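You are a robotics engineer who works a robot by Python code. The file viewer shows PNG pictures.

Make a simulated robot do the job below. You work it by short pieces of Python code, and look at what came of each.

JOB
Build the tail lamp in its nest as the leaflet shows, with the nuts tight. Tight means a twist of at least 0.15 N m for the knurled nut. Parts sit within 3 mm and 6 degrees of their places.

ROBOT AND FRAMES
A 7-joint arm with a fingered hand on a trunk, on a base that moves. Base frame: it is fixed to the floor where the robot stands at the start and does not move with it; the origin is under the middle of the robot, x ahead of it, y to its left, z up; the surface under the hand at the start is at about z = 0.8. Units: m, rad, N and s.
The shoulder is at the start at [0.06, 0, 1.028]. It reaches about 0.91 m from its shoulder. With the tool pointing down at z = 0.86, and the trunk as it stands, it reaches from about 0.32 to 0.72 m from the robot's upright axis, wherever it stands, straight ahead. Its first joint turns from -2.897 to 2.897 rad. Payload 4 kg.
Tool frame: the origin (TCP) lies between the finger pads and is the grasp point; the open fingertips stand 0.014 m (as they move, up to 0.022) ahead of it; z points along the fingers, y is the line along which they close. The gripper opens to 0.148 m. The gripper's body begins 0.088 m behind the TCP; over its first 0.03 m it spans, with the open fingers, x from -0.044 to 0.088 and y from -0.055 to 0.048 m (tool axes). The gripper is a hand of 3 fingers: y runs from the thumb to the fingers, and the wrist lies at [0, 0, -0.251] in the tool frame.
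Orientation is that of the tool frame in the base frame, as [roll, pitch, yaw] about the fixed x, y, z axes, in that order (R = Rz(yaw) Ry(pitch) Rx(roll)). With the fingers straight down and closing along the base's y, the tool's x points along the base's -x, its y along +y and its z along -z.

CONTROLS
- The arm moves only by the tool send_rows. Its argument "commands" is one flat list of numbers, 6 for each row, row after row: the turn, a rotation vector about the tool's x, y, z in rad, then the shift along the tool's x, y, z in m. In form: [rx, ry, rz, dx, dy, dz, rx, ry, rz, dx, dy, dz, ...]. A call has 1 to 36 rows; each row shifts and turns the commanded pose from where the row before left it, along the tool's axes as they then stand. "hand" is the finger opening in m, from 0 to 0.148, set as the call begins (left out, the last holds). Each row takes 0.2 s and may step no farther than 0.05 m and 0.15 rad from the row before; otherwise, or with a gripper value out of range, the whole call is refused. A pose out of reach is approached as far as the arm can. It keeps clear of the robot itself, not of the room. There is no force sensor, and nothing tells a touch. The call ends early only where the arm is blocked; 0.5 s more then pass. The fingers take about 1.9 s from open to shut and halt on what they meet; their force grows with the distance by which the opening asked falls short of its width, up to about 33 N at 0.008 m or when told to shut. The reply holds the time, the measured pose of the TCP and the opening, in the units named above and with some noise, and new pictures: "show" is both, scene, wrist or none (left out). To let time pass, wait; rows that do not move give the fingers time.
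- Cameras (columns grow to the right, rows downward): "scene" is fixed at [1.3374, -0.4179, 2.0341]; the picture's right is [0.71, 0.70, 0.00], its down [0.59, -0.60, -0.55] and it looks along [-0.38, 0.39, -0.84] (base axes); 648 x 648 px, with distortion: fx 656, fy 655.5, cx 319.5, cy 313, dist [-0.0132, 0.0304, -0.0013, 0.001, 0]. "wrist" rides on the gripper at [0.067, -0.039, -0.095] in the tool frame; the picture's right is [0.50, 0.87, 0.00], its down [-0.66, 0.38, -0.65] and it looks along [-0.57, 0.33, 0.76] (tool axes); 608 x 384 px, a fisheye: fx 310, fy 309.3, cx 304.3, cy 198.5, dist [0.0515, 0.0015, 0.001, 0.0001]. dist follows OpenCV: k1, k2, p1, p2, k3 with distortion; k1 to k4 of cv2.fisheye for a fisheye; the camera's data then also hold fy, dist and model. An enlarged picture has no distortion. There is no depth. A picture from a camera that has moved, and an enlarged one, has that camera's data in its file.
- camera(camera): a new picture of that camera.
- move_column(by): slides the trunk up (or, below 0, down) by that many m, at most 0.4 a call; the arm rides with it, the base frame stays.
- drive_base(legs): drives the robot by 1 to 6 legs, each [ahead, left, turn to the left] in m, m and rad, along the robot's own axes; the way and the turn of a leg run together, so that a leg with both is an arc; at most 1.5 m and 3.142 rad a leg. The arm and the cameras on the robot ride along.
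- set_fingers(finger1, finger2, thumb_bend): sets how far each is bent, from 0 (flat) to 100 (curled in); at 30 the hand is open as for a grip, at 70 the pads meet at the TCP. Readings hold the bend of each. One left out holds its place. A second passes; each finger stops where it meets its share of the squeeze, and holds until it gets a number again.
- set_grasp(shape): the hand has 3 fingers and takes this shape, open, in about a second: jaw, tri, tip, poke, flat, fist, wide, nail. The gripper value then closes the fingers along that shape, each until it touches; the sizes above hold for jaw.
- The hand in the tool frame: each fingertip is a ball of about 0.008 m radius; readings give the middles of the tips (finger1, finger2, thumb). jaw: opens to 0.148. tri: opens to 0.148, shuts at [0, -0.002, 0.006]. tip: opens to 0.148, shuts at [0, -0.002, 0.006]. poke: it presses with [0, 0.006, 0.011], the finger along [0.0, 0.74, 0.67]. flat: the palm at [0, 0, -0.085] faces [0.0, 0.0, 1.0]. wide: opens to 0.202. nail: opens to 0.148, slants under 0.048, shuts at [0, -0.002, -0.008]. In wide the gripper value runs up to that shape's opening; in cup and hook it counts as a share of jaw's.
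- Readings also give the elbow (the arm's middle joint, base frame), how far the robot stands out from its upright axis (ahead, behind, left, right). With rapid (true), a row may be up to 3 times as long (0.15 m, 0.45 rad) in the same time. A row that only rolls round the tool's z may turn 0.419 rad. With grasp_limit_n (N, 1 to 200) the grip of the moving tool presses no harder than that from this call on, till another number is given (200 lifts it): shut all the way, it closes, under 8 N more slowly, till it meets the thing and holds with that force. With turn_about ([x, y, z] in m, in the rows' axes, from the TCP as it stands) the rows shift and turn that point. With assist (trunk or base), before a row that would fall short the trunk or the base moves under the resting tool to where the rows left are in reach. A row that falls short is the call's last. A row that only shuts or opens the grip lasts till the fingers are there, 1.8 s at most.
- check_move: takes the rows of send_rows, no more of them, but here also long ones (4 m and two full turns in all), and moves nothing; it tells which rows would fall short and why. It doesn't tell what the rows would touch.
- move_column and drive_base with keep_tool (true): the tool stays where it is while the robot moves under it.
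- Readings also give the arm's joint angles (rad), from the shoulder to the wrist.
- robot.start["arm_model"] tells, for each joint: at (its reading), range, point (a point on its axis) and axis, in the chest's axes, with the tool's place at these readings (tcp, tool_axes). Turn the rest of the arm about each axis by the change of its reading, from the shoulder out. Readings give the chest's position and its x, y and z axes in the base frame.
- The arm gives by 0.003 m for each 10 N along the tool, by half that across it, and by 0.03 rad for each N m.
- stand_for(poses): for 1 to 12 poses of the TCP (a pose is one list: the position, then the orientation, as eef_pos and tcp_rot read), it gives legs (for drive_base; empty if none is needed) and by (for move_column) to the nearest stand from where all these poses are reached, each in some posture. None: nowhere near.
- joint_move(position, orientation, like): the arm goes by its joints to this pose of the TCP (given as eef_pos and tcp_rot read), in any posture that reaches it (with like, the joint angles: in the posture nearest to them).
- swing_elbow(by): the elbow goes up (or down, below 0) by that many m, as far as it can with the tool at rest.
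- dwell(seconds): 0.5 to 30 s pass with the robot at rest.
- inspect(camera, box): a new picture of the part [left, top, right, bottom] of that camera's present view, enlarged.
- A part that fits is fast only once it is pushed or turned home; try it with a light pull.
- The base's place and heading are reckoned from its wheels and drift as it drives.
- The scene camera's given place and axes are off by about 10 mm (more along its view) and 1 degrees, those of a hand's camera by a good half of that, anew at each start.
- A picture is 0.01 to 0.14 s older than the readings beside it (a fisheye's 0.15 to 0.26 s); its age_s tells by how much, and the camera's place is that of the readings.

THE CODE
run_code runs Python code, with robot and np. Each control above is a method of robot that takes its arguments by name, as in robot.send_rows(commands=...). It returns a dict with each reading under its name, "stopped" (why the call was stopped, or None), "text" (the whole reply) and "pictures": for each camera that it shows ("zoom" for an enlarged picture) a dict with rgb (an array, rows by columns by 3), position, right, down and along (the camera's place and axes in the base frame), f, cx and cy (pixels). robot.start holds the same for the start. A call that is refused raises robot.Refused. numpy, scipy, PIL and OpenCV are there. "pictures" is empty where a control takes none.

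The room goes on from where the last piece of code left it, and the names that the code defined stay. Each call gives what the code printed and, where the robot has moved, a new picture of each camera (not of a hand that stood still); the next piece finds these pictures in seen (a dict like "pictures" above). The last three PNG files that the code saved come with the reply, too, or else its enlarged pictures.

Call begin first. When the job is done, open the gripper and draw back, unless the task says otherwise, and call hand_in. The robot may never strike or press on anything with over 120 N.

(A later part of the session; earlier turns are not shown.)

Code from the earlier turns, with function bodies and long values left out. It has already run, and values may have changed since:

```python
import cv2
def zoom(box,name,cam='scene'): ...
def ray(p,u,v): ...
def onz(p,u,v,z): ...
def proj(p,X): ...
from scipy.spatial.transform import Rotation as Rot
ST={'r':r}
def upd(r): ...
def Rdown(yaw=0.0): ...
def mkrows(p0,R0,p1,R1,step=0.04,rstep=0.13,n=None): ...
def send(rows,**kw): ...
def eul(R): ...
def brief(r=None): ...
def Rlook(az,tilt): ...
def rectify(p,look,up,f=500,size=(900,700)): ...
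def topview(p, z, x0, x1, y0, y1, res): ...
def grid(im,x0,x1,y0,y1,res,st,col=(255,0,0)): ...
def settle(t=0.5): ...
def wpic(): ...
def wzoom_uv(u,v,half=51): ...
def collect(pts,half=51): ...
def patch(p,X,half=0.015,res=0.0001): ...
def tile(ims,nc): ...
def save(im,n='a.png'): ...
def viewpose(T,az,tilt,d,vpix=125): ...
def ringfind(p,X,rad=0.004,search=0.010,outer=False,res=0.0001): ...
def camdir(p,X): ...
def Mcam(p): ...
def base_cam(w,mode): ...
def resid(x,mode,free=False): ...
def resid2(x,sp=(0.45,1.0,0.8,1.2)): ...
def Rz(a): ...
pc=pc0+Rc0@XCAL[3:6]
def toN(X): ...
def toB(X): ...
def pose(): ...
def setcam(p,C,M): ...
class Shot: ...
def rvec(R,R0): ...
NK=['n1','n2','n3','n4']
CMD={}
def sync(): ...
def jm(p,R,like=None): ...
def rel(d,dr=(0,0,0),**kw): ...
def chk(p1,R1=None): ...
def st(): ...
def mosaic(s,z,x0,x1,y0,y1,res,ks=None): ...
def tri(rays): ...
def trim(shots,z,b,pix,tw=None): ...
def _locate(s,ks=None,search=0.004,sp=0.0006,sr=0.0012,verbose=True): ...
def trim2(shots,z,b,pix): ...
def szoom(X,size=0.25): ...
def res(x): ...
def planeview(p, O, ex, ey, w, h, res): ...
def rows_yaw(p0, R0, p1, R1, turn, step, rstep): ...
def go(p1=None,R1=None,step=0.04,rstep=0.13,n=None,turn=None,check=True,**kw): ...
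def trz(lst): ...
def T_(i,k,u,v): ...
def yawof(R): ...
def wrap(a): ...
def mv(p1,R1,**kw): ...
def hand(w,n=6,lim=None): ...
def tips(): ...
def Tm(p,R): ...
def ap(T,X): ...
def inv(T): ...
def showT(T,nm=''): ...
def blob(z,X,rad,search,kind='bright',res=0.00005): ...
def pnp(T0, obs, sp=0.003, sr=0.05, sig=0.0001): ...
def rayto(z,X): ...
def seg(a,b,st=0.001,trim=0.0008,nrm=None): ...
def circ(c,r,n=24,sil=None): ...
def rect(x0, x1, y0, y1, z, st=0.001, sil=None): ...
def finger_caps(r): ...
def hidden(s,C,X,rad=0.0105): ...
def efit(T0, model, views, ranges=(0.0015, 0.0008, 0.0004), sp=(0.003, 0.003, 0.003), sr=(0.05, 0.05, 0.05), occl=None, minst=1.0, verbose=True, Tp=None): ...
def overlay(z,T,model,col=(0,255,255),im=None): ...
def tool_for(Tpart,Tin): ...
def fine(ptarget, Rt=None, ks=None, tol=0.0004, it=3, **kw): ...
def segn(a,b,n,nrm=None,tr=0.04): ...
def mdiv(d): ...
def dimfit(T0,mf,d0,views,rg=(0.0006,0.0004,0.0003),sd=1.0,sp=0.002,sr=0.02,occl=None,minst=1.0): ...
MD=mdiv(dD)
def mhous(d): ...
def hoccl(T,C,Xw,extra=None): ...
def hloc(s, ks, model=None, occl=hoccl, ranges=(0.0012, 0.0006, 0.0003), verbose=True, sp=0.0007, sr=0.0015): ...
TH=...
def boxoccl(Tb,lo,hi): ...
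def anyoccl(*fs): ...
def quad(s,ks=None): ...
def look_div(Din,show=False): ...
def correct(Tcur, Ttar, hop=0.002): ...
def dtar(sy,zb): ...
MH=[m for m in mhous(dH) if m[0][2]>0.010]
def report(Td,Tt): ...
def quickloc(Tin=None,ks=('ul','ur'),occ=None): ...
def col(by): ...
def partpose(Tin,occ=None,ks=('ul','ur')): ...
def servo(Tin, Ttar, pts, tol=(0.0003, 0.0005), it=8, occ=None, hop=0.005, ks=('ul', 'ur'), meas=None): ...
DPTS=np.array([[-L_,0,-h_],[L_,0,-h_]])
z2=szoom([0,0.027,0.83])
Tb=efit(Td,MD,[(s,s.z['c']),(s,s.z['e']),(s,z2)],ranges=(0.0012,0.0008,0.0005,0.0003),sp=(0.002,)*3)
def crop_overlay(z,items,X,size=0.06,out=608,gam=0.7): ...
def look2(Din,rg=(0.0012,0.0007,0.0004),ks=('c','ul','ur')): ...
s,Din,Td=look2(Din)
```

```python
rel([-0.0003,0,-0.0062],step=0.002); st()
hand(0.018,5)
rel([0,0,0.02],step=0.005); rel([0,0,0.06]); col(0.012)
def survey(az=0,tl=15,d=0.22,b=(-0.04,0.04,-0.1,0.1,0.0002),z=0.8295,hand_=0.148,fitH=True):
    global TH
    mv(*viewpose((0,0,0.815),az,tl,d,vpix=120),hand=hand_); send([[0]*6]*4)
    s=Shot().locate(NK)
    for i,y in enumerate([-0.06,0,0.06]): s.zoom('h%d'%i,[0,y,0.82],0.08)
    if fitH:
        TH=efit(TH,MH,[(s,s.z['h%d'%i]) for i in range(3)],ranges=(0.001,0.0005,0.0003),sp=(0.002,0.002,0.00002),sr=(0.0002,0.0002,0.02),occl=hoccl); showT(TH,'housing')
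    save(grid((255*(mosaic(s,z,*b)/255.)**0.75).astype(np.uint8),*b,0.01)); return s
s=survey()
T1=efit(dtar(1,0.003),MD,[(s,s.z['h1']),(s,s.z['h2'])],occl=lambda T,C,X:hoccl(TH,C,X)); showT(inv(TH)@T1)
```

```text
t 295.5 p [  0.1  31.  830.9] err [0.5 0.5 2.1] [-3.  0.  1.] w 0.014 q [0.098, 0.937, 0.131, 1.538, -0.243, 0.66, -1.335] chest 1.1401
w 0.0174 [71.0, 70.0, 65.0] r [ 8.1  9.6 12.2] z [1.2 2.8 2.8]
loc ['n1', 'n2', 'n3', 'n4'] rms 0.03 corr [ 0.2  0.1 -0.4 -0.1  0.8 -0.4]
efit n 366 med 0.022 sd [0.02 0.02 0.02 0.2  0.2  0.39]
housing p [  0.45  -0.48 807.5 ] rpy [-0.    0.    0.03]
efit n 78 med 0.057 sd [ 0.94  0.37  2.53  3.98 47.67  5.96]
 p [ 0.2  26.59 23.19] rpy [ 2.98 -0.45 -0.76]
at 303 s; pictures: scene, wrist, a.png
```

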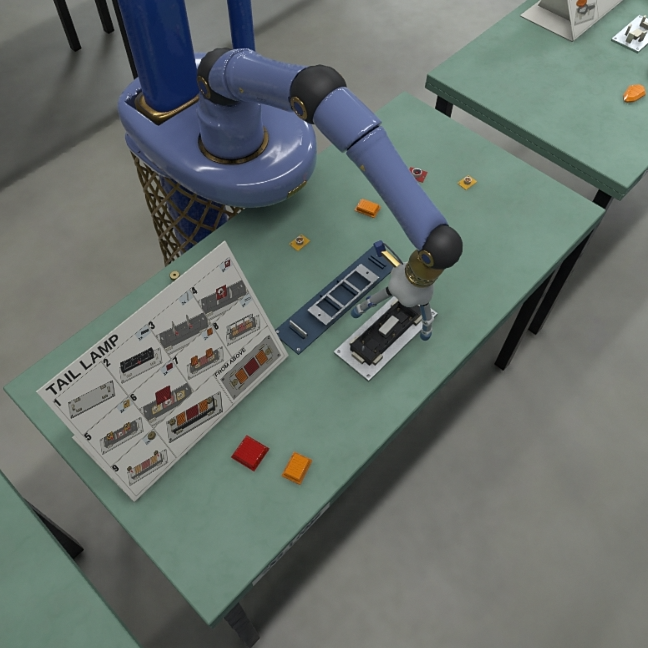

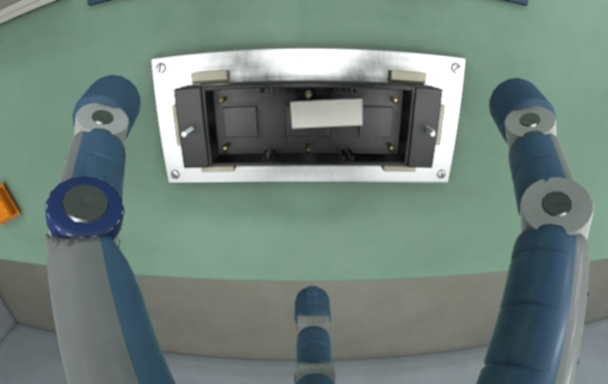

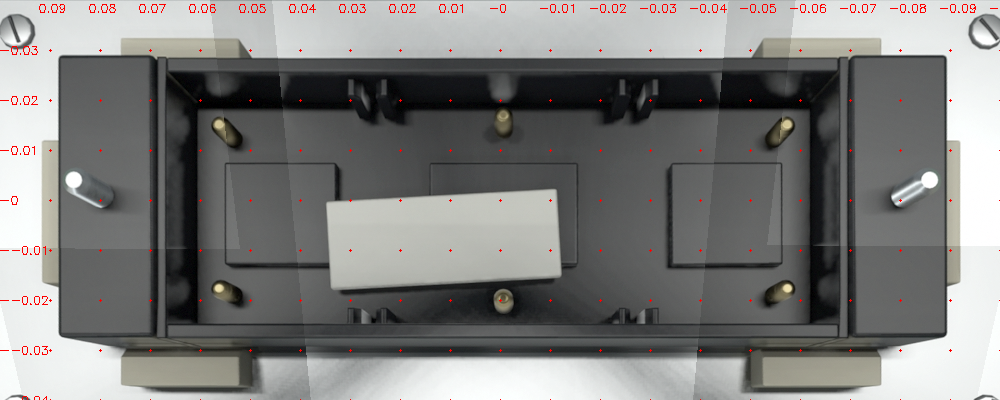

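```python
b=(-0.04,0.04,-0.1,0.1,0.0002)
def mos2w(s,z,b,u,v,zt):
    X=np.array([b[1]-v*b[4],b[3]-u*b[4],z]); o=s.w['position']; return o+(X-o)*(zt-o[2])/(z-o[2])
cs=np.array([mos2w(s,0.8295,b,u,v,0.8166) for u,v in [(327,202),(556,190),(561,276),(331,289)]]); print((cs*1e3).round(1),[np.linalg.norm(cs[i]-cs[i-1]).round(4) for i in range(4)])
go([0,0,0.97],Rdown(np.radians(-30)))
def fing(f1=None,f2=None,th=None):
    kw={k:float(v) for k,v in dict(finger1=f1,finger2=f2,thumb_bend=th).items() if v is not None}
    r=upd(robot.set_fingers(**kw)); r=settle(0.5); T=np.array(r['fingertips'])*1e3
    print(r['bend'],r['gripper_width'],T.round(1).tolist()); return T
ims=[]
for a in [(53,53,30),(55,55,15),(57,57,0),(53,53,80),(53,53,100)]:
    fing(*a); ims.append(cv2.resize(szoom([0,0,1.0],0.25)['rgb'],(324,324),interpolation=cv2.INTER_AREA))
save(tile(ims[1:],4))
```

```text
[[  2.4  37.  816.6]
 [  5.  -11.7 816.6]
 [-13.3 -12.8 816.6]
 [-16.1  36.2 816.6]] [np.float64(0.0185), np.float64(0.0488), np.float64(0.0183), np.float64(0.0491)]
[47.0, 48.0, 31.0] 0.1022 [[43.2, 24.9, 8.8], [-40.9, 23.9, 8.6], [0.3, -84.1, 5.1]]
[55.0, 55.0, 23.0] 0.1112 [[31.4, 17.8, 6.0], [-31.1, 18.2, 6.4], [-0.3, -104.0, -5.5]]
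[56.0, 56.0, 10.0] 0.1248 [[29.4, 17.5, 5.7], [-29.6, 16.9, 6.0], [0.0, -117.5, -18.9]]
[53.0, 53.0, 67.0] 0.0405 [[33.8, 20.0, 6.0], [-33.7, 20.3, 6.0], [-0.8, -23.1, 11.9]]
[53.0, 53.0, 100.0] 0.0315 [[33.8, 20.0, 6.0], [-33.7, 20.3, 6.0], [0.2, 26.2, -23.6]]
at 312 s; pictures: scene, wrist, a.png
```

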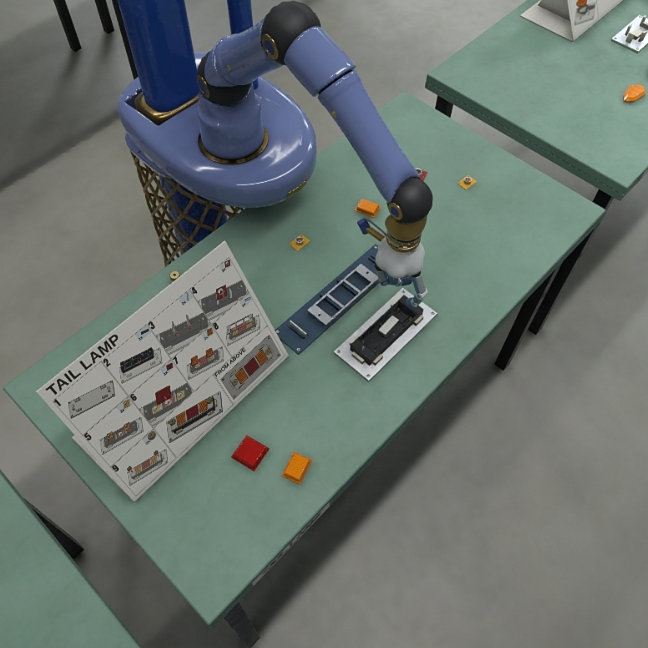

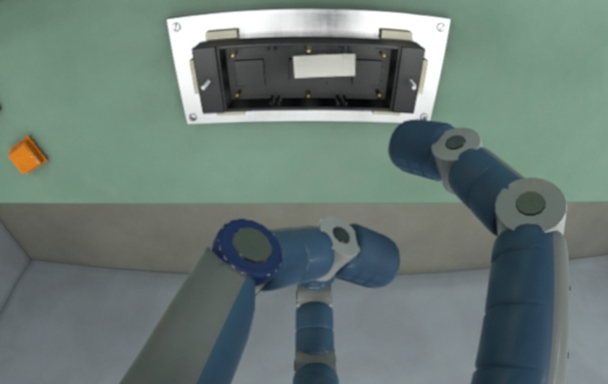

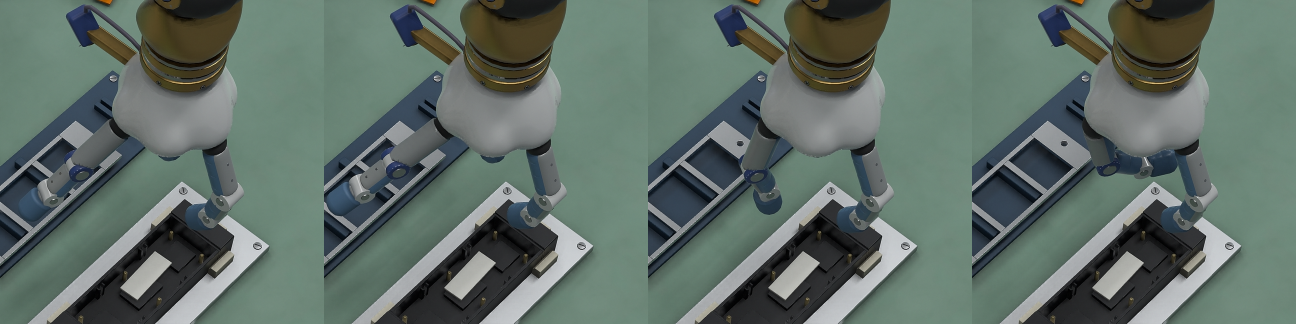

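```python
fing(51,51,0); fing(51,51,0); fing(51,51,0)
cc=cs.mean(0); ya=np.radians(3.1)
Rp=Rdown(np.radians(-90)+ya)
def tcp_for(pt,R,y=0.0174): return np.array(pt)-R@np.array([0,y,0.006])
pp=tcp_for([cc[0],cc[1],0.8227],Rp)
mv(pp+[0,0,0.06],Rp); go(pp+[0,0,0.015],step=0.015)
noocc=lambda s:hoccl
s=quickloc(occ=noocc,ks=('ul','ur','c')); e=pp+[0,0,0.015]-s.p; print(e*1e3)
rel(e+[0,0,-0.015],step=0.005)
s=quickloc(occ=noocc,ks=('ul','ur','c')); print((s.p-pp)*1e3); print((ap(Tm(s.p,s.R),np.array(ST['r']['fingertips']))*1e3).round(1))
save(tile([szoom([0,0,0.82])['rgb'],s.z['c']['rgb']],2))
```

```text
[51.0, 51.0, 62.0] 0.0624 [[36.4, 22.4, 5.4], [-36.1, 20.2, 6.1], [0.2, -45.6, 13.9]]
[51.0, 51.0, 7.0] 0.1307 [[36.4, 22.4, 5.4], [-36.1, 20.2, 6.1], [-0.6, -117.1, -18.8]]
[51.0, 51.0, 0.0] 0.1244 [[36.4, 22.4, 5.4], [-36.1, 20.2, 6.1], [-0.1, -111.3, -14.6]]
[-1.19297436  0.53058642 -0.50122768]
[-0.60434126  0.3229598   0.54694635]
[[  -3.    49.1  823.8]
 [  -1.4  -23.5  823.2]
 [-134.6    5.6  843.9]]
at 323 s; pictures: scene, wrist, a.png
```

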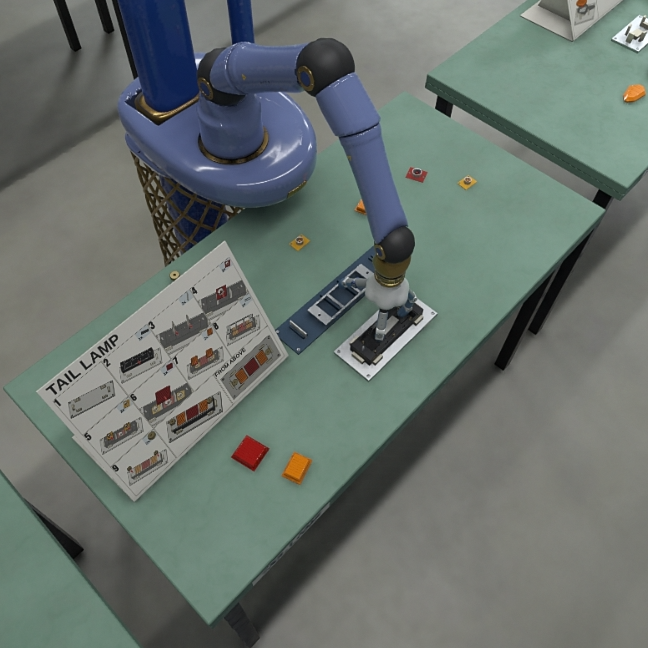

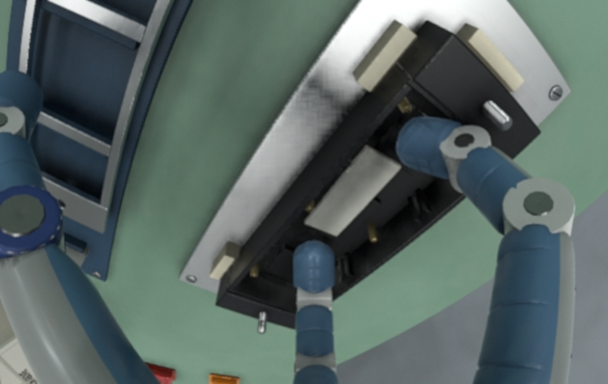

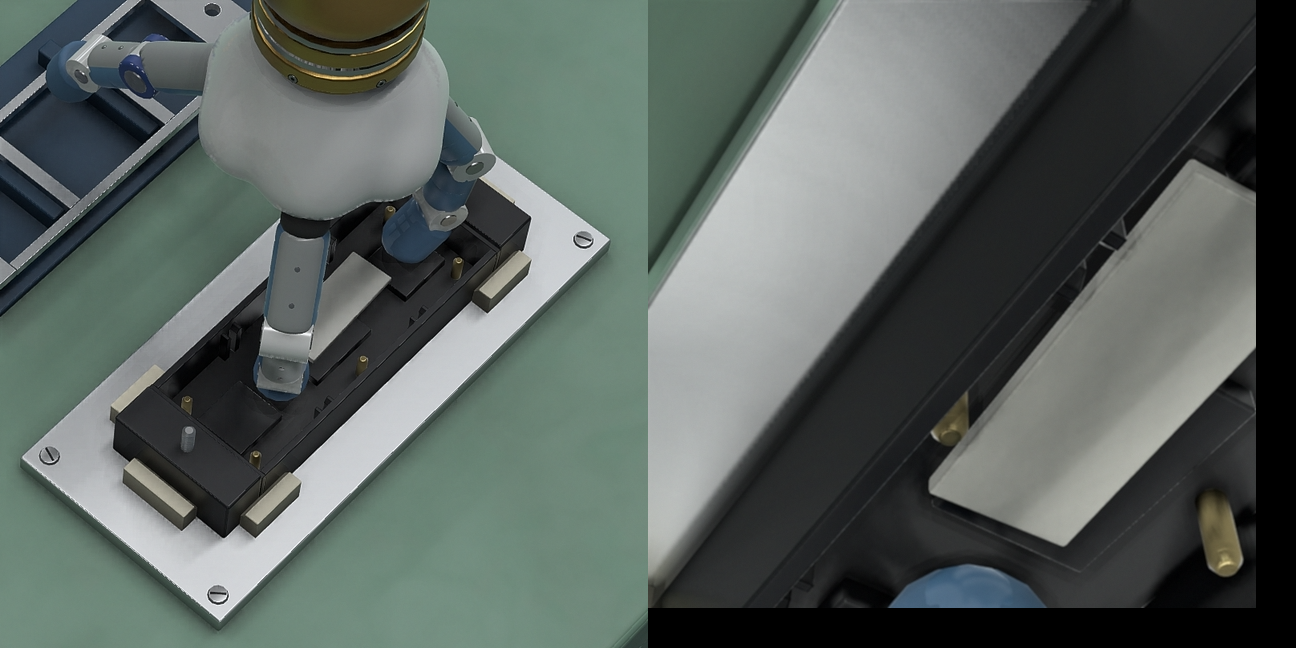

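```python
rel([0.0006,0,-0.0012]); send([[0]*6],grasp_limit_n=5)
fing(54,54); fing(56.5,56.5)
z1=Shot(0).zuv('c',350,180,75)['rgb']
go(CMD['p']+[0.0065,-0.0125,0]+0.0174*(Rp[:,1]-Rdown(-np.pi/2)[:,1]),Rdown(-np.pi/2),step=0.003)
s=quickloc(occ=noocc,ks=('ul','ur','c')); print((ap(Tm(s.p,s.R),np.array(ST['r']['fingertips']))*1e3).round(1))
save(tile([z1,s.zuv('c',350,180,75)['rgb']],2))
```

```text
[52.0, 53.0, 0.0] 0.1241 [[35.4, 21.3, 6.2], [-32.5, 18.9, 5.8], [-0.1, -111.3, -14.6]]
[51.0, 56.0, 0.0] 0.124 [[36.5, 20.9, 6.2], [-28.6, 17.5, 6.1], [-0.1, -111.3, -14.6]]
[[   2.8   39.2  823.4]
 [   1.8  -28.4  823. ]
 [-127.2   -0.6  843.4]]
at 329 s; pictures: scene, wrist, a.png
```

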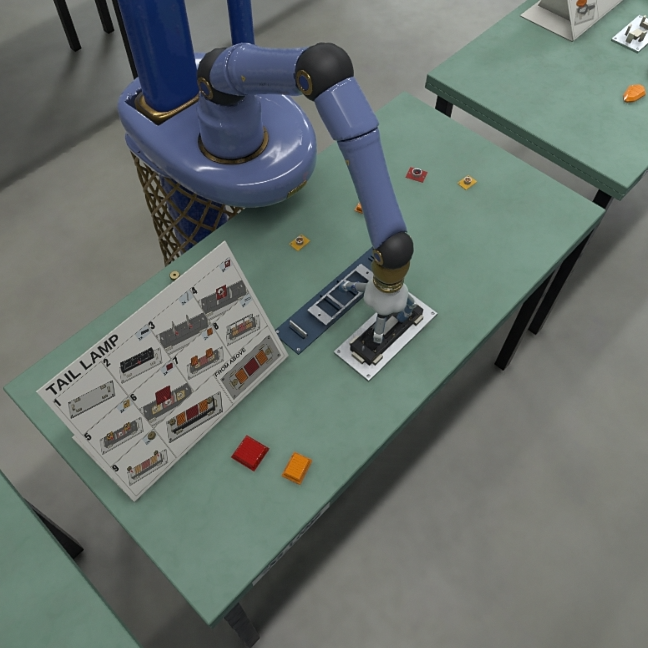

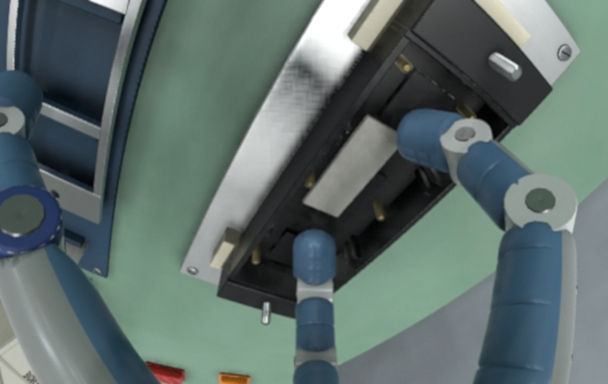

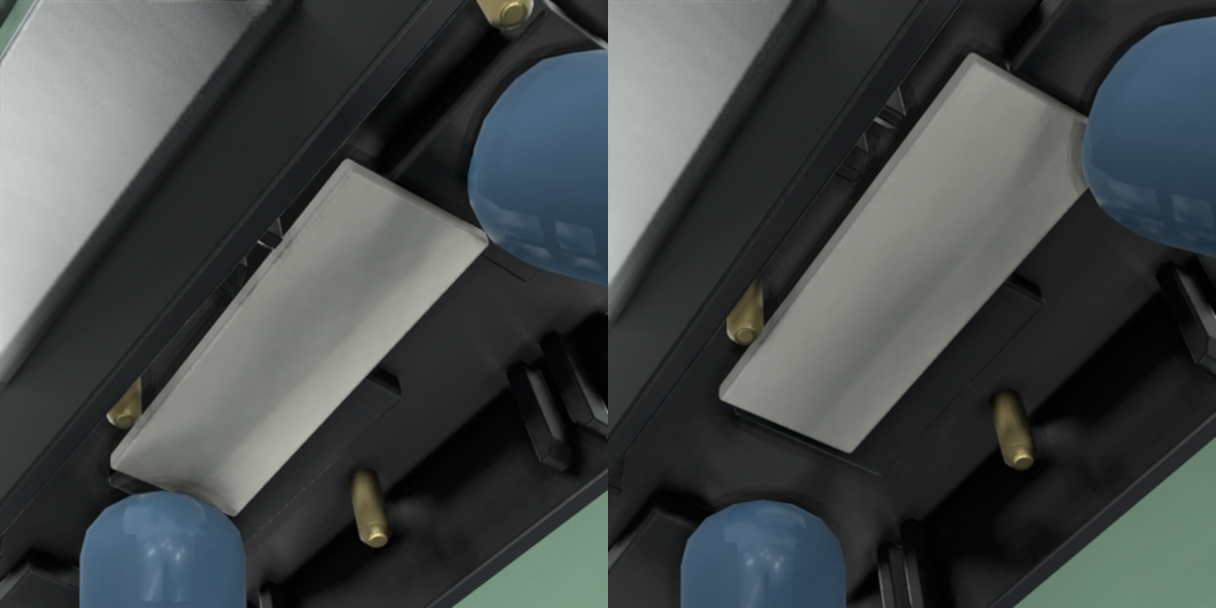

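```python
rel([0,0,0.012],step=0.006)
T=fing(68,68); T=fing(68,68)
def plate_flat(s,z,T0,rg=(0.002,0.001,0.0005)):
    return efit(T0,MF,[(s,z)],ranges=rg,sp=(0.003,0.003,0.0001),sr=(0.002,0.002,0.1),occl=lambda T,C,X:hoccl(TH,C,X))
MF=rect(-9.3,9.3,-24.4,24.4,0,sil=-1)+rect(-9.3,9.3,-24.4,24.4,-2.3,sil=1)
s=quickloc(occ=noocc,ks=('ul','ur','c')); z=s.zuv('p',330,130,75)
Tf=plate_flat(s,z,Tm(cc,Rz(ya))); showT(Tf); im1=overlay(z,Tf,MF)
Rp=Rdown(-np.pi/2); yy=T[:2,1].mean()*1e-3
pp=tcp_for([Tf[0,3]+0.0005,0.004,0.8243],Rp,yy); e=pp+[0,0,0.010]-s.p; rel(e); rel([0,0,-0.010],step=0.003); tips()
s=quickloc(occ=noocc,ks=('ul','ur','c')); print((ap(Tm(s.p,s.R),np.array(ST['r']['fingertips']))*1e3).round(1))
dv=np.array([0.002,0,0])-Tf[:3,3]; dv[2]=0; rel(dv,dr=(0,0,-np.arctan2(Tf[1,0],Tf[0,0])),step=0.002); tips()
rel([0,0,0.012],step=0.004); fing(50,50); fing(50,50)
s=quickloc(occ=noocc,ks=('ul','ur','c')); z=s.zuv('p',330,150,85)
Tf=plate_flat(s,z,Tm([0.002,0,0.8166],np.eye(3)),rg=(0.003,0.0015,0.0008,0.0004)); showT(Tf); save(tile([im1,overlay(z,Tf,MF)],2))
```

```text
[54.0, 60.0, 0.0] 0.1198 [[30.9, 17.8, 9.9], [-21.9, 11.5, 8.2], [-0.1, -111.3, -14.6]]
[64.0, 68.0, 0.0] 0.1087 [[17.1, 8.9, 7.9], [-9.9, 6.2, 5.6], [-0.1, -111.3, -14.6]]
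efit n 83 med 0.007 sd [0.04 0.04 0.09 1.95 1.94 1.42]
 p [ -5.45  10.79 816.62] rpy [-0.02  0.    0.4 ]
w 0.104 [68.0, 68.0, 0.0] r [ 11.6  11.7 111.3] z [  5.4   5.6 -14.6]
[[  -6.3   12.5  825.3]
 [  -7.2   -7.8  825.5]
 [-123.9    3.9  846. ]]
w 0.1042 [69.0, 68.0, 0.0] r [ 10.3  12.8 111.3] z [  4.5   6.2 -14.6]
[64.0, 63.0, 0.0] 0.1095 [[16.2, 9.8, 6.2], [-18.3, 9.6, 6.2], [-0.1, -111.3, -14.6]]
[56.0, 56.0, 0.0] 0.118 [[29.3, 17.4, 5.6], [-29.8, 18.1, 5.8], [-0.1, -111.3, -14.6]]
efit n 110 med 0.004 sd [0.04 0.1  0.09 1.97 1.91 1.45]
 p [ -1.22   2.59 816.58] rpy [-0.01  0.01 -0.49]
at 343 s; pictures: scene, wrist, a.png
```

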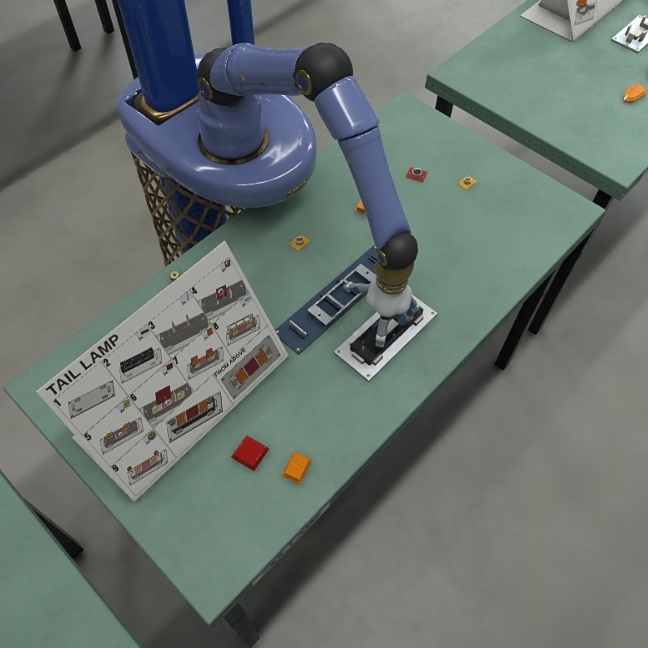

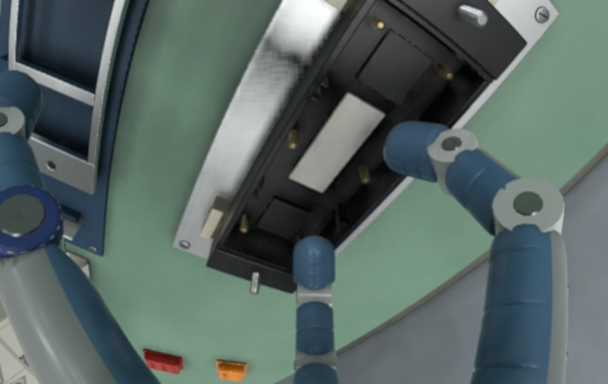

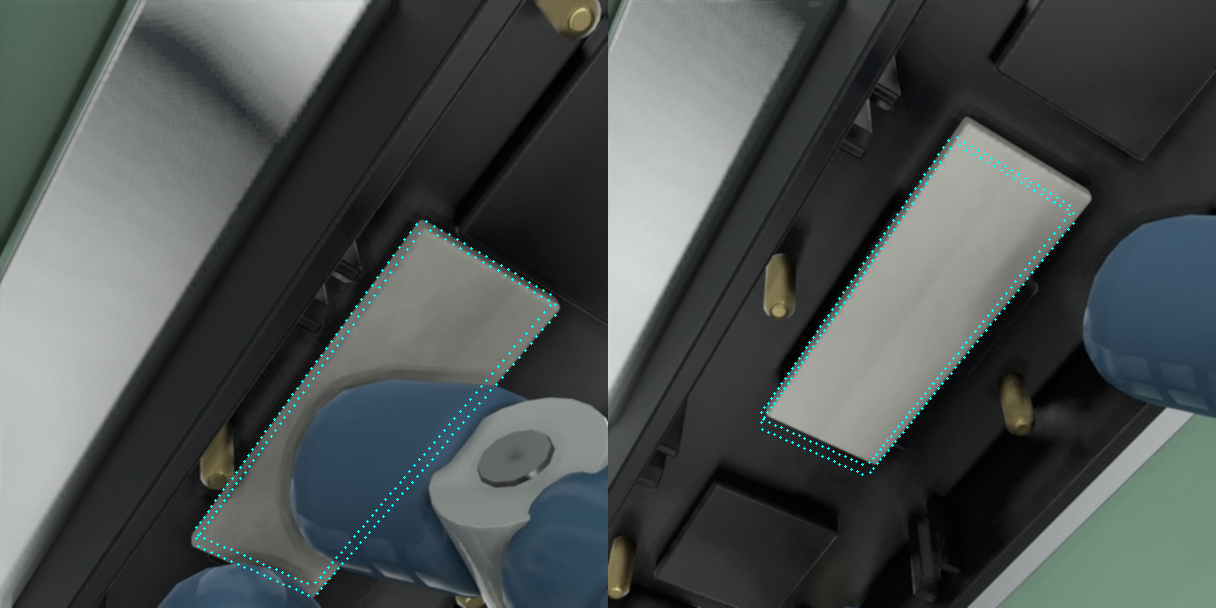

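```python
send([[0]*6],grasp_limit_n=15)
def find_flat():
    s=quickloc(occ=noocc,ks=('ul','ur','c')); z=s.zuv('p',330,150,85)
    b=(-0.02,0.02,-0.035,0.045,0.0002); im=topview(z,0.8166,*b).astype(int)
    m=(im.min(2)>95)&(im.max(2)-im.min(2)<30); m=cv2.morphologyEx(m.astype(np.uint8),cv2.MORPH_OPEN,np.ones((9,9),np.uint8))
    c=max(cv2.findContours(m,cv2.RETR_EXTERNAL,cv2.CHAIN_APPROX_NONE)[0],key=cv2.contourArea); (u,v),_,_=cv2.minAreaRect(c)
    Tf=plate_flat(s,z,Tm([b[1]-v*b[4],b[3]-u*b[4],0.8166],np.eye(3)),rg=(0.002,0.001,0.0005)); showT(Tf,'plate'); return s,z,Tf
s,z,Tf=find_flat()
for i in range(3):
    dv=np.array([0.0015,-0.0004,0])-Tf[:3,3]; dv[2]=0
    if abs(dv[1])<0.0007 and abs(dv[0])<0.002: break
    fing(68,68); T=fing(68,68)
    pp=tcp_for([Tf[0,3],Tf[1,3]-0.002,0.8243],Rp,0.006); s=quickloc(occ=noocc,ks=('ul','ur','c')); rel(pp+[0,0,0.010]-s.p,dr=rvec(Rp,s.R)); rel([0,0,-0.0105],step=0.003)
    rel(dv*(1+0.0015/np.linalg.norm(dv)),step=0.002); tips(); rel([0,0,0.012],step=0.004); fing(50,50); fing(50,50)
    s,z,Tf=find_flat()
save(overlay(z,Tf,MF))
```

```text
efit n 132 med 0.020 sd [0.04 0.05 0.08 1.81 1.91 1.41]
plate p [ -1.4    5.2  816.71] rpy [-0.16  0.02 -0.43]
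[67.0, 67.0, 0.0] 0.1054 [[12.7, 7.5, 6.0], [-12.2, 7.9, 5.9], [-0.1, -111.3, -14.6]]
[68.0, 68.0, 0.0] 0.104 [[10.3, 6.0, 5.8], [-11.5, 5.8, 6.3], [-0.1, -111.3, -14.6]]
OFF [2.3 1.8 3.4] [ 5. -6. -2.] None
w 0.1045 [68.0, 69.0, 0.0] r [ 12.3  10.9 111.3] z [  5.8   5.9 -14.6]
[52.0, 52.0, 0.0] 0.1241 [[36.3, 21.1, 5.4], [-35.8, 20.1, 6.1], [-0.1, -111.3, -14.6]]
[50.0, 50.0, 0.0] 0.1259 [[39.4, 21.5, 5.9], [-38.4, 21.7, 6.2], [-0.1, -111.3, -14.6]]
efit n 132 med 0.018 sd [0.04 0.05 0.09 1.89 1.92 1.42]
plate p [ -0.44   1.97 816.69] rpy [-0.12  0.02  0.09]
[66.0, 67.0, 0.0] 0.106 [[12.3, 7.0, 6.5], [-10.8, 5.9, 6.2], [-0.1, -111.3, -14.6]]
[68.0, 68.0, 0.0] 0.1048 [[11.0, 6.1, 6.8], [-10.2, 6.4, 6.3], [-0.1, -111.3, -14.6]]
OFF [2.4 1.2 3.3] [3. 2. 3.] None
w 0.1044 [69.0, 69.0, 0.0] r [ 11.3  11.  111.3] z [  5.5   5.2 -14.6]
[51.0, 52.0, 0.0] 0.124 [[36.6, 21.1, 6.1], [-35.7, 21.7, 6.4], [-0.1, -111.3, -14.6]]
[50.0, 50.0, 0.0] 0.1253 [[39.1, 22.4, 6.3], [-39.6, 21.9, 5.9], [-0.1, -111.3, -14.6]]
efit n 132 med 0.025 sd [0.04 0.05 0.09 1.88 1.92 1.44]
plate p [  0.43   1.   816.65] rpy [-0.14  0.05 -0.11]
[66.0, 67.0, 0.0] 0.1058 [[12.1, 7.6, 6.4], [-12.1, 7.1, 5.7], [-0.1, -111.3, -14.6]]
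[68.0, 68.0, 0.0] 0.1045 [[11.1, 6.3, 6.5], [-10.5, 5.1, 5.7], [-0.1, -111.3, -14.6]]
OFF [2.  0.6 3.7] [ 0. -2.  2.] None
OFF [1.9 1.1 3.9] [ 0. -2.  2.] None
w 0.1034 [69.0, 69.0, 0.0] r [ 10.3  11.1 111.3] z [  6.    6.  -14.6]
[51.0, 51.0, 0.0] 0.1244 [[37.1, 21.8, 6.1], [-36.2, 21.0, 6.3], [-0.1, -111.3, -14.6]]
[50.0, 50.0, 0.0] 0.1254 [[38.9, 21.9, 6.5], [-38.4, 22.0, 6.4], [-0.1, -111.3, -14.6]]
efit n 132 med 0.029 sd [0.04 0.05 0.09 1.85 1.91 1.46]
plate p [  1.41  -0.07 816.66] rpy [-0.15  0.05 -0.18]
at 378 s; pictures: scene, wrist, a.png
```

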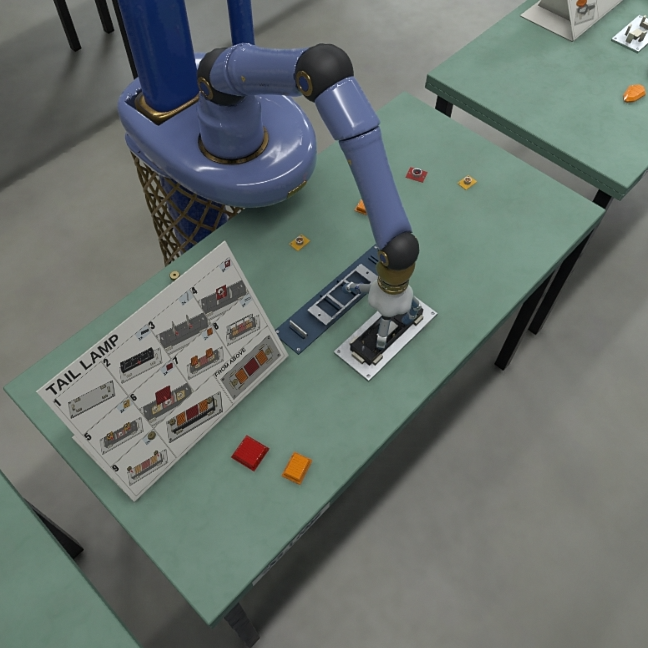

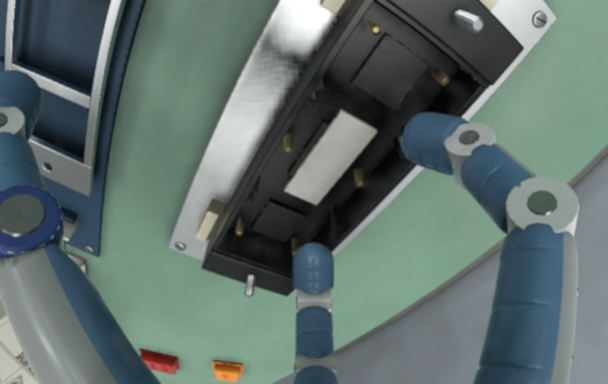

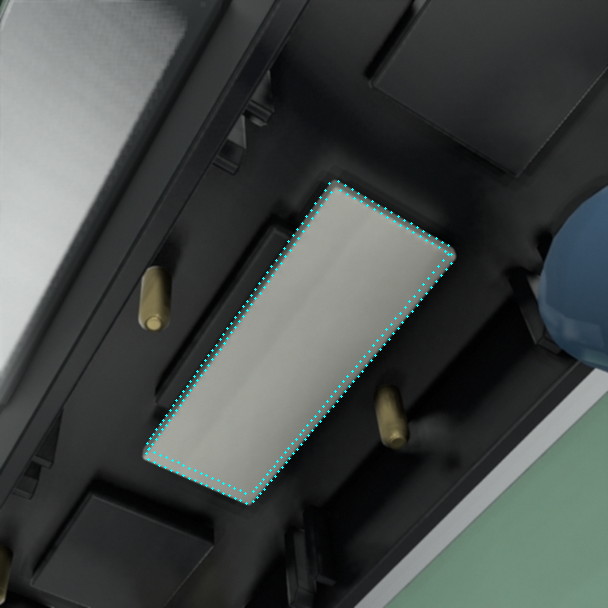

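```python
rel([0,0,0.05]); 
def fingw(f1=None,f2=None,th=None,n=4):
    for i in range(n):
        kw={k:float(v) for k,v in dict(finger1=f1,finger2=f2,thumb_bend=th).items() if v is not None}
        r=upd(robot.set_fingers(**kw))
        if all(v is None or abs(v-b_)<1.1 for v,b_ in zip((f1,f2,th),r['bend'])): break
    r=settle(0.5); T=np.array(r['fingertips'])*1e3; print(r['bend'],T.round(1).tolist()); return T
fingw(50,50,100); T=fingw(53,53)
def Ry(a): return Rot.from_euler('y',a).as_matrix()
def Rx(a): return Rot.from_euler('x',a).as_matrix()
Rp=Ry(np.radians(-25))@Rdown(-np.pi/2)
pp=tcp_for([-0.0018,-0.0001,0.8215],Rp,0.0195)
go(pp+[0,0,0.03],Rp); go(pp+[0,0,0.012],step=0.01)
def wtips(s): return ap(Tm(s.p,s.R),np.array(s.r['fingertips']))*1e3
def curlocc(s): return hoccl
s=quickloc(occ=noocc,ks=('ul','ur','c')); print((s.p-pp)*1e3,rvec(s.R,Rp)*1e3); print(wtips(s).round(1)); st()
save(tile([szoom([0,0,0.84])['rgb'],overlay(s.z['ur'],TH,MH)],2))
```

```text
[50.0, 50.0, 100.0] [[38.9, 21.9, 6.5], [-38.4, 22.0, 6.4], [0.2, 27.6, -38.8]]
[53.0, 53.0, 100.0] [[34.4, 19.7, 5.5], [-35.3, 20.4, 6.1], [0.4, 28.9, -38.3]]
[ 0.92013035  0.38757889 12.63244831] [-0.81734144  1.05625381  1.82242864]
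[[ -1.   34.7 834.6]
 [  0.  -35.  834.4]
 [-11.    0.7 878.2]]
t 387.8 p [-21.6  -0.1 830.4] err [ 0.4  0.  -0.3] [ 0.  1. -1.] w 0.0421 q [0.239, 0.82, 0.141, 2.018, 0.218, -0.126, -0.407] chest 1.151
at 388 s; pictures: scene, wrist, a.png
```

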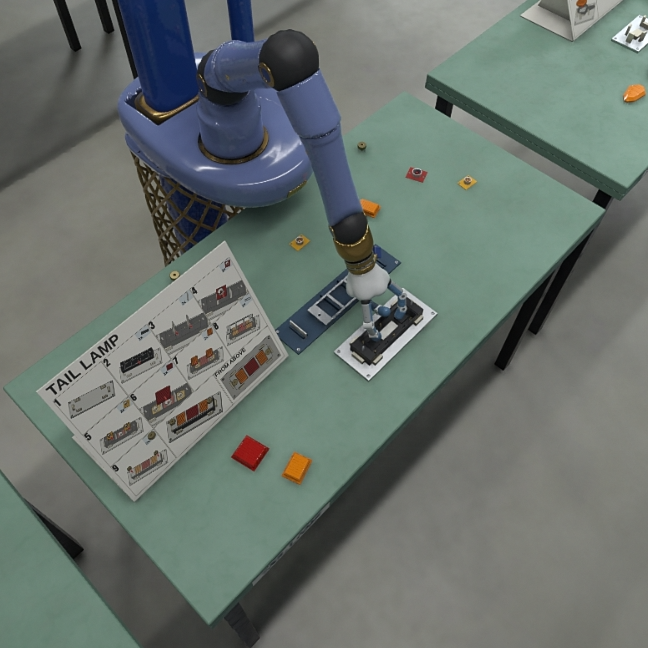

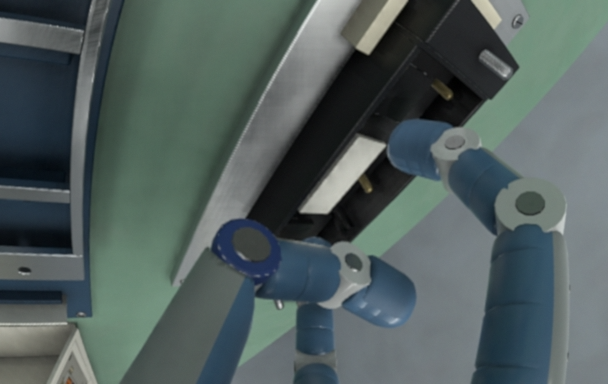

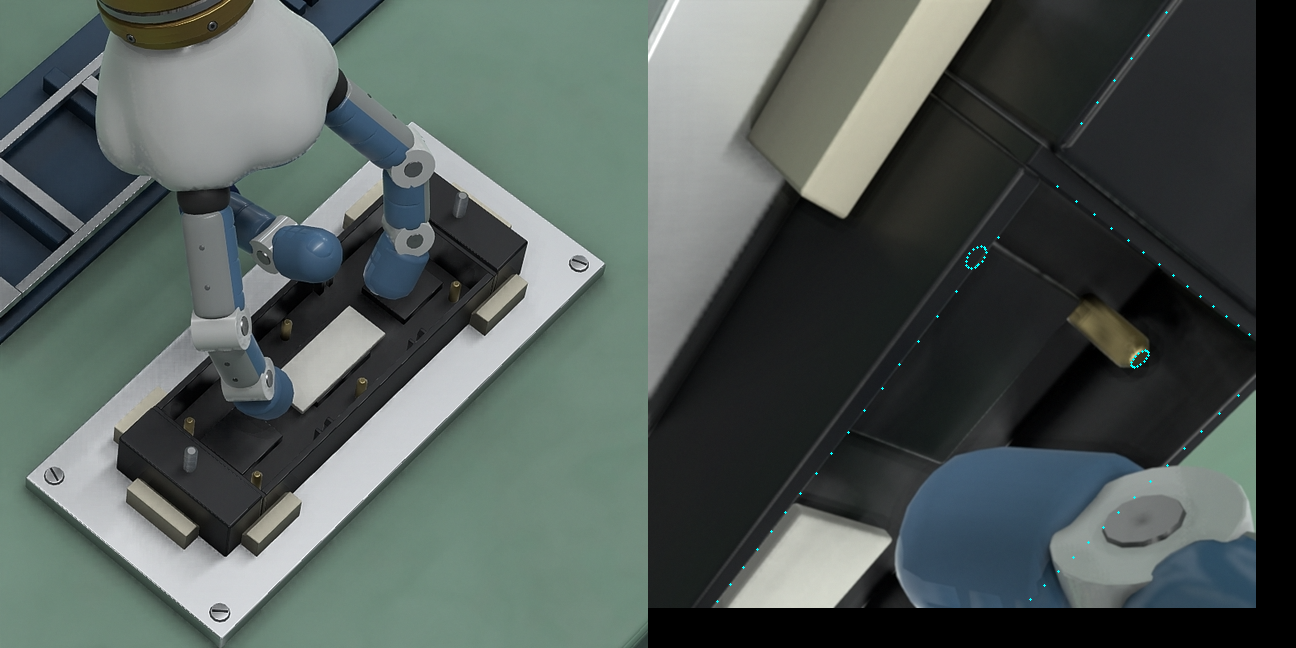

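```python
T=fingw(54,54,n=1)
rel([-0.0005,-0.0001,-0.0132],step=0.003); s=quickloc(occ=noocc,ks=('ul','ur','c')); print(wtips(s).round(1)); st()
send([[0]*6],grasp_limit_n=10)
fing(62,62); s=quickloc(occ=noocc,ks=('ul','ur','c')); print(wtips(s).round(1)); a=szoom([0,0,0.82])
save(tile([crop_overlay(a,[],[0,0,0.82],0.11),s.zuv('p',360,175,70)['rgb']],2))
```

```text
[54.0, 54.0, 100.0] [[31.8, 19.3, 6.5], [-32.9, 19.3, 5.8], [0.4, 28.9, -38.3]]
[[  1.   31.5 821.9]
 [  0.1 -31.4 822.2]
 [ -9.4  -0.6 866.4]]
t 391.2 p [-19.9  -0.2 821. ] err [2.6 0.  3.5] [-1. -5. -1.] w 0.0408 q [0.244, 0.855, 0.148, 2.005, 0.211, -0.152, -0.407] chest 1.151
[55.0, 55.0, 99.0] 0.0407 [[30.1, 17.2, 6.7], [-29.5, 17.3, 6.4], [0.0, 28.1, -38.3]]
[[ -2.8  30.1 821.4]
 [ -2.6 -29.5 821.8]
 [-12.    0.1 866.8]]
at 394 s; pictures: scene, wrist, a.png
```

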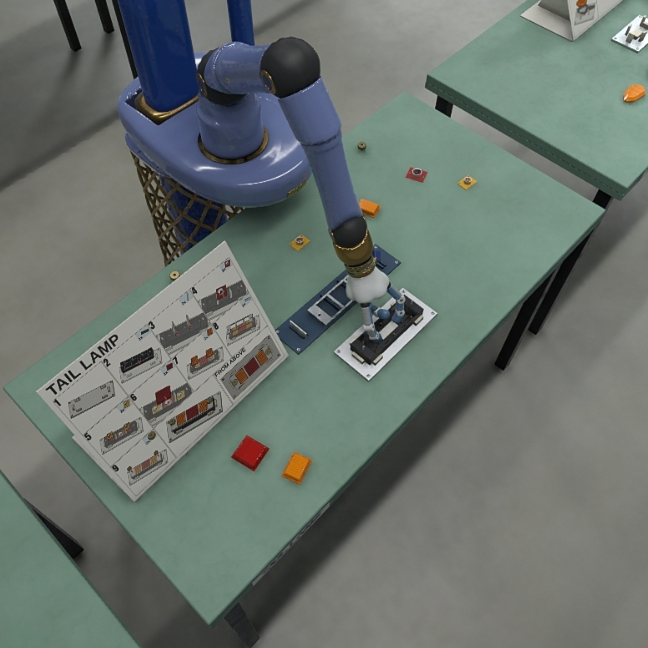

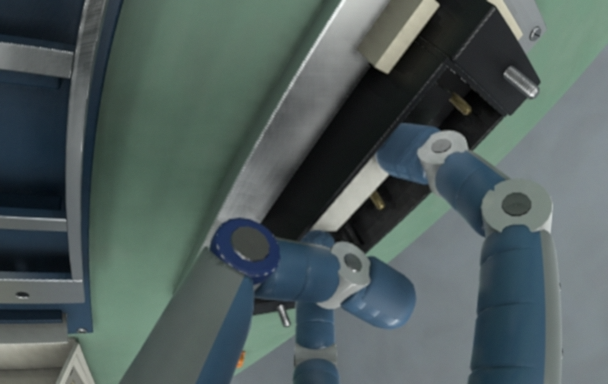

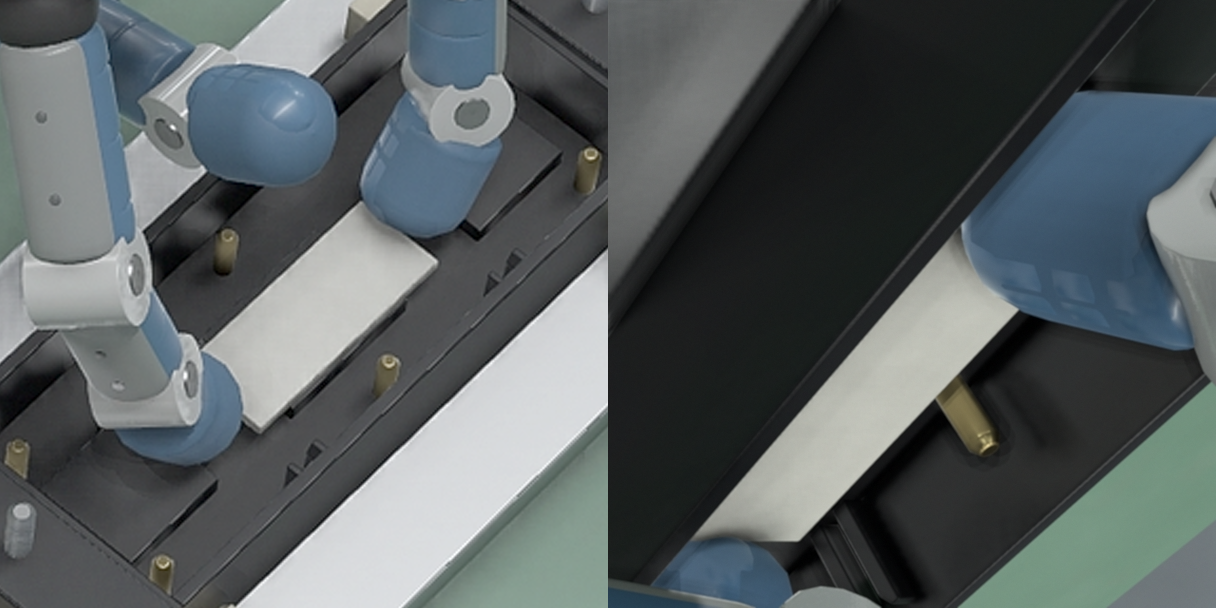

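```python
rel([0,0,0.009],step=0.0015); s=quickloc(occ=noocc,ks=('ul','ur','c')); print(wtips(s).round(1),ST['r']['bend']); a=szoom([0,0,0.82])
save(tile([crop_overlay(a,[(Tf,MF)],[0,0,0.82],0.11),overlay(s.zuv('p',360,175,70),Tf,MF)],2))
```

```text
[[ -2.3  29.4 825.8]
 [ -2.5 -32.  826.3]
 [-11.2  -0.2 873.7]] [55.0, 55.0, 100.0]
at 396 s; pictures: scene, wrist, a.png
```

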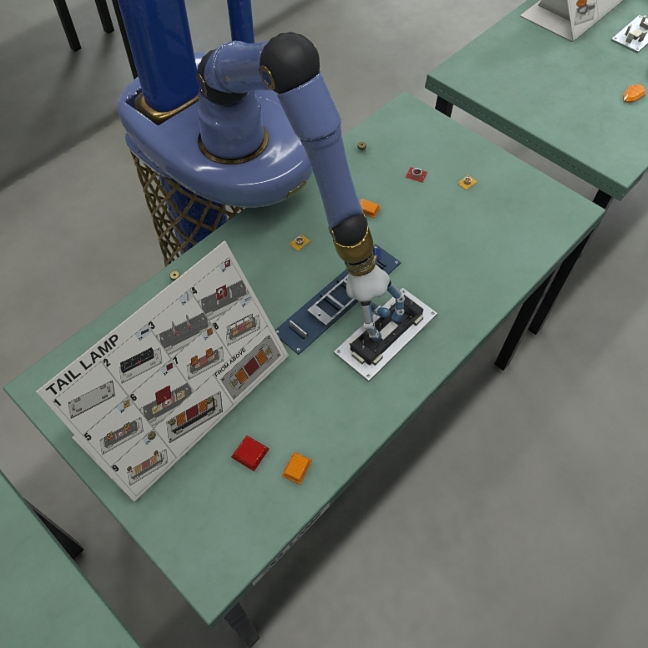

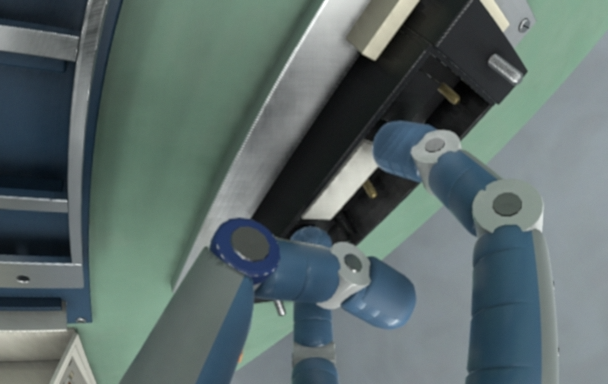

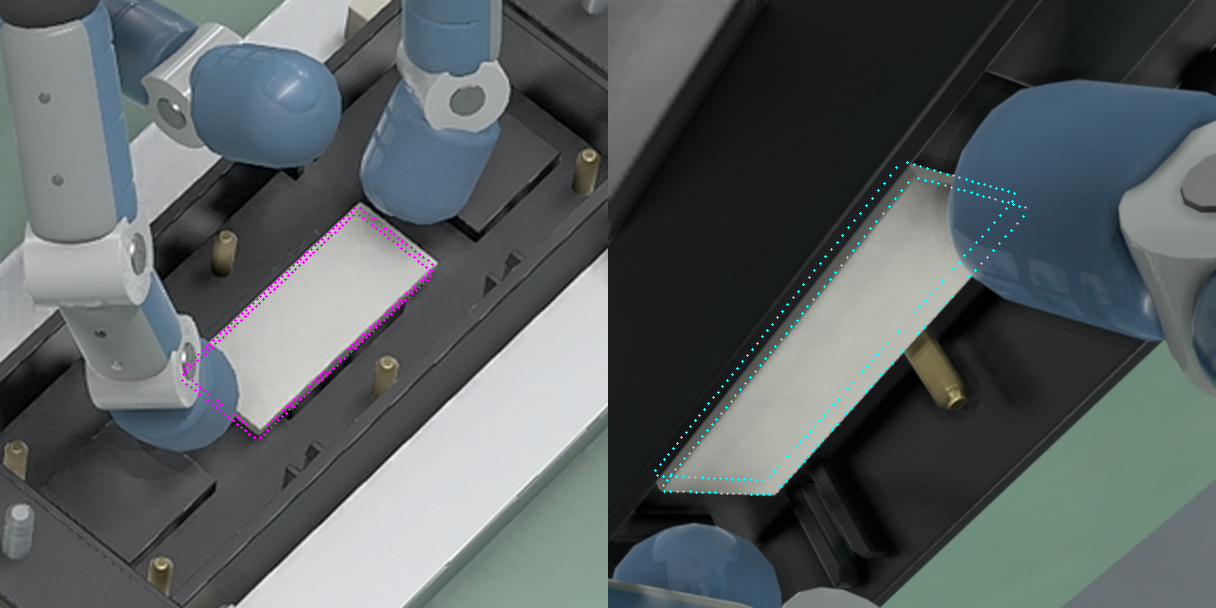

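```python
fingw(53.3,53.3,n=1)
rel([0,0.0003,-0.010],step=0.002); st()
send([[0]*6],grasp_limit_n=14)
for i in range(6):
    r=upd(robot.set_fingers(finger1=64.,finger2=64.)); T=np.array(r['fingertips'])*1e3; p,R=pose(); print(r['bend'],ap(Tm(p,R),T[:2]*1e-3).round(4).tolist(),round((p-CMD['p'])[2]*1e3,1))
    if min(r['bend'][:2])>58.5: break
    rel([0,0,0.0016])
s=quickloc(occ=noocc,ks=('ul','ur','c')); a=szoom([0,0,0.82])
save(tile([crop_overlay(a,[(Tf,MF)],[0,0,0.82],0.11,out=500),cv2.resize(overlay(s.zuv('p',360,175,70),Tf,MF),(500,500))],2))
```

```text
[53.0, 53.0, 100.0] [[33.6, 20.2, 5.5], [-34.3, 19.0, 5.8], [0.0, 28.1, -38.3]]
OFF [0.7 1.3 5.1] [ 4. -5. -1.] None
t 399.3 p [-21.8   1.4 821.6] err [0.7 1.3 5.1] [ 4. -5. -1.] w 0.0413 q [0.253, 0.853, 0.155, 2.009, 0.206, -0.154, -0.405] chest 1.1503
[53.0, 62.0, 100.0] [[-0.0018, 0.0346, 0.8249], [-0.0082, -0.0186, 0.8205]] 5.8
OFF [ 1.5 -1.3  4.2] [  1. -10.  -1.] None
[53.0, 63.0, 99.0] [[0.0006, 0.0322, 0.824], [-0.0095, -0.0195, 0.8221]] 5.9
OFF [ 1.5 -1.   4.4] [-1. -6. -2.] None
[53.0, 64.0, 99.0] [[0.0007, 0.0326, 0.8242], [-0.0087, -0.0185, 0.8234]] 4.6
OFF [ 2.3 -1.1  3.9] [-1. -6. -6.] None
[58.0, 63.0, 100.0] [[-0.0038, 0.0264, 0.8258], [-0.0094, -0.0171, 0.8244]] 5.3
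OFF [ 2.  -0.4  3.9] [ 2. -5. -3.] None
[61.0, 64.0, 99.0] [[-0.0064, 0.0192, 0.8272], [-0.0103, -0.0173, 0.8261]] 4.3
at 408 s; pictures: scene, wrist, a.png
```

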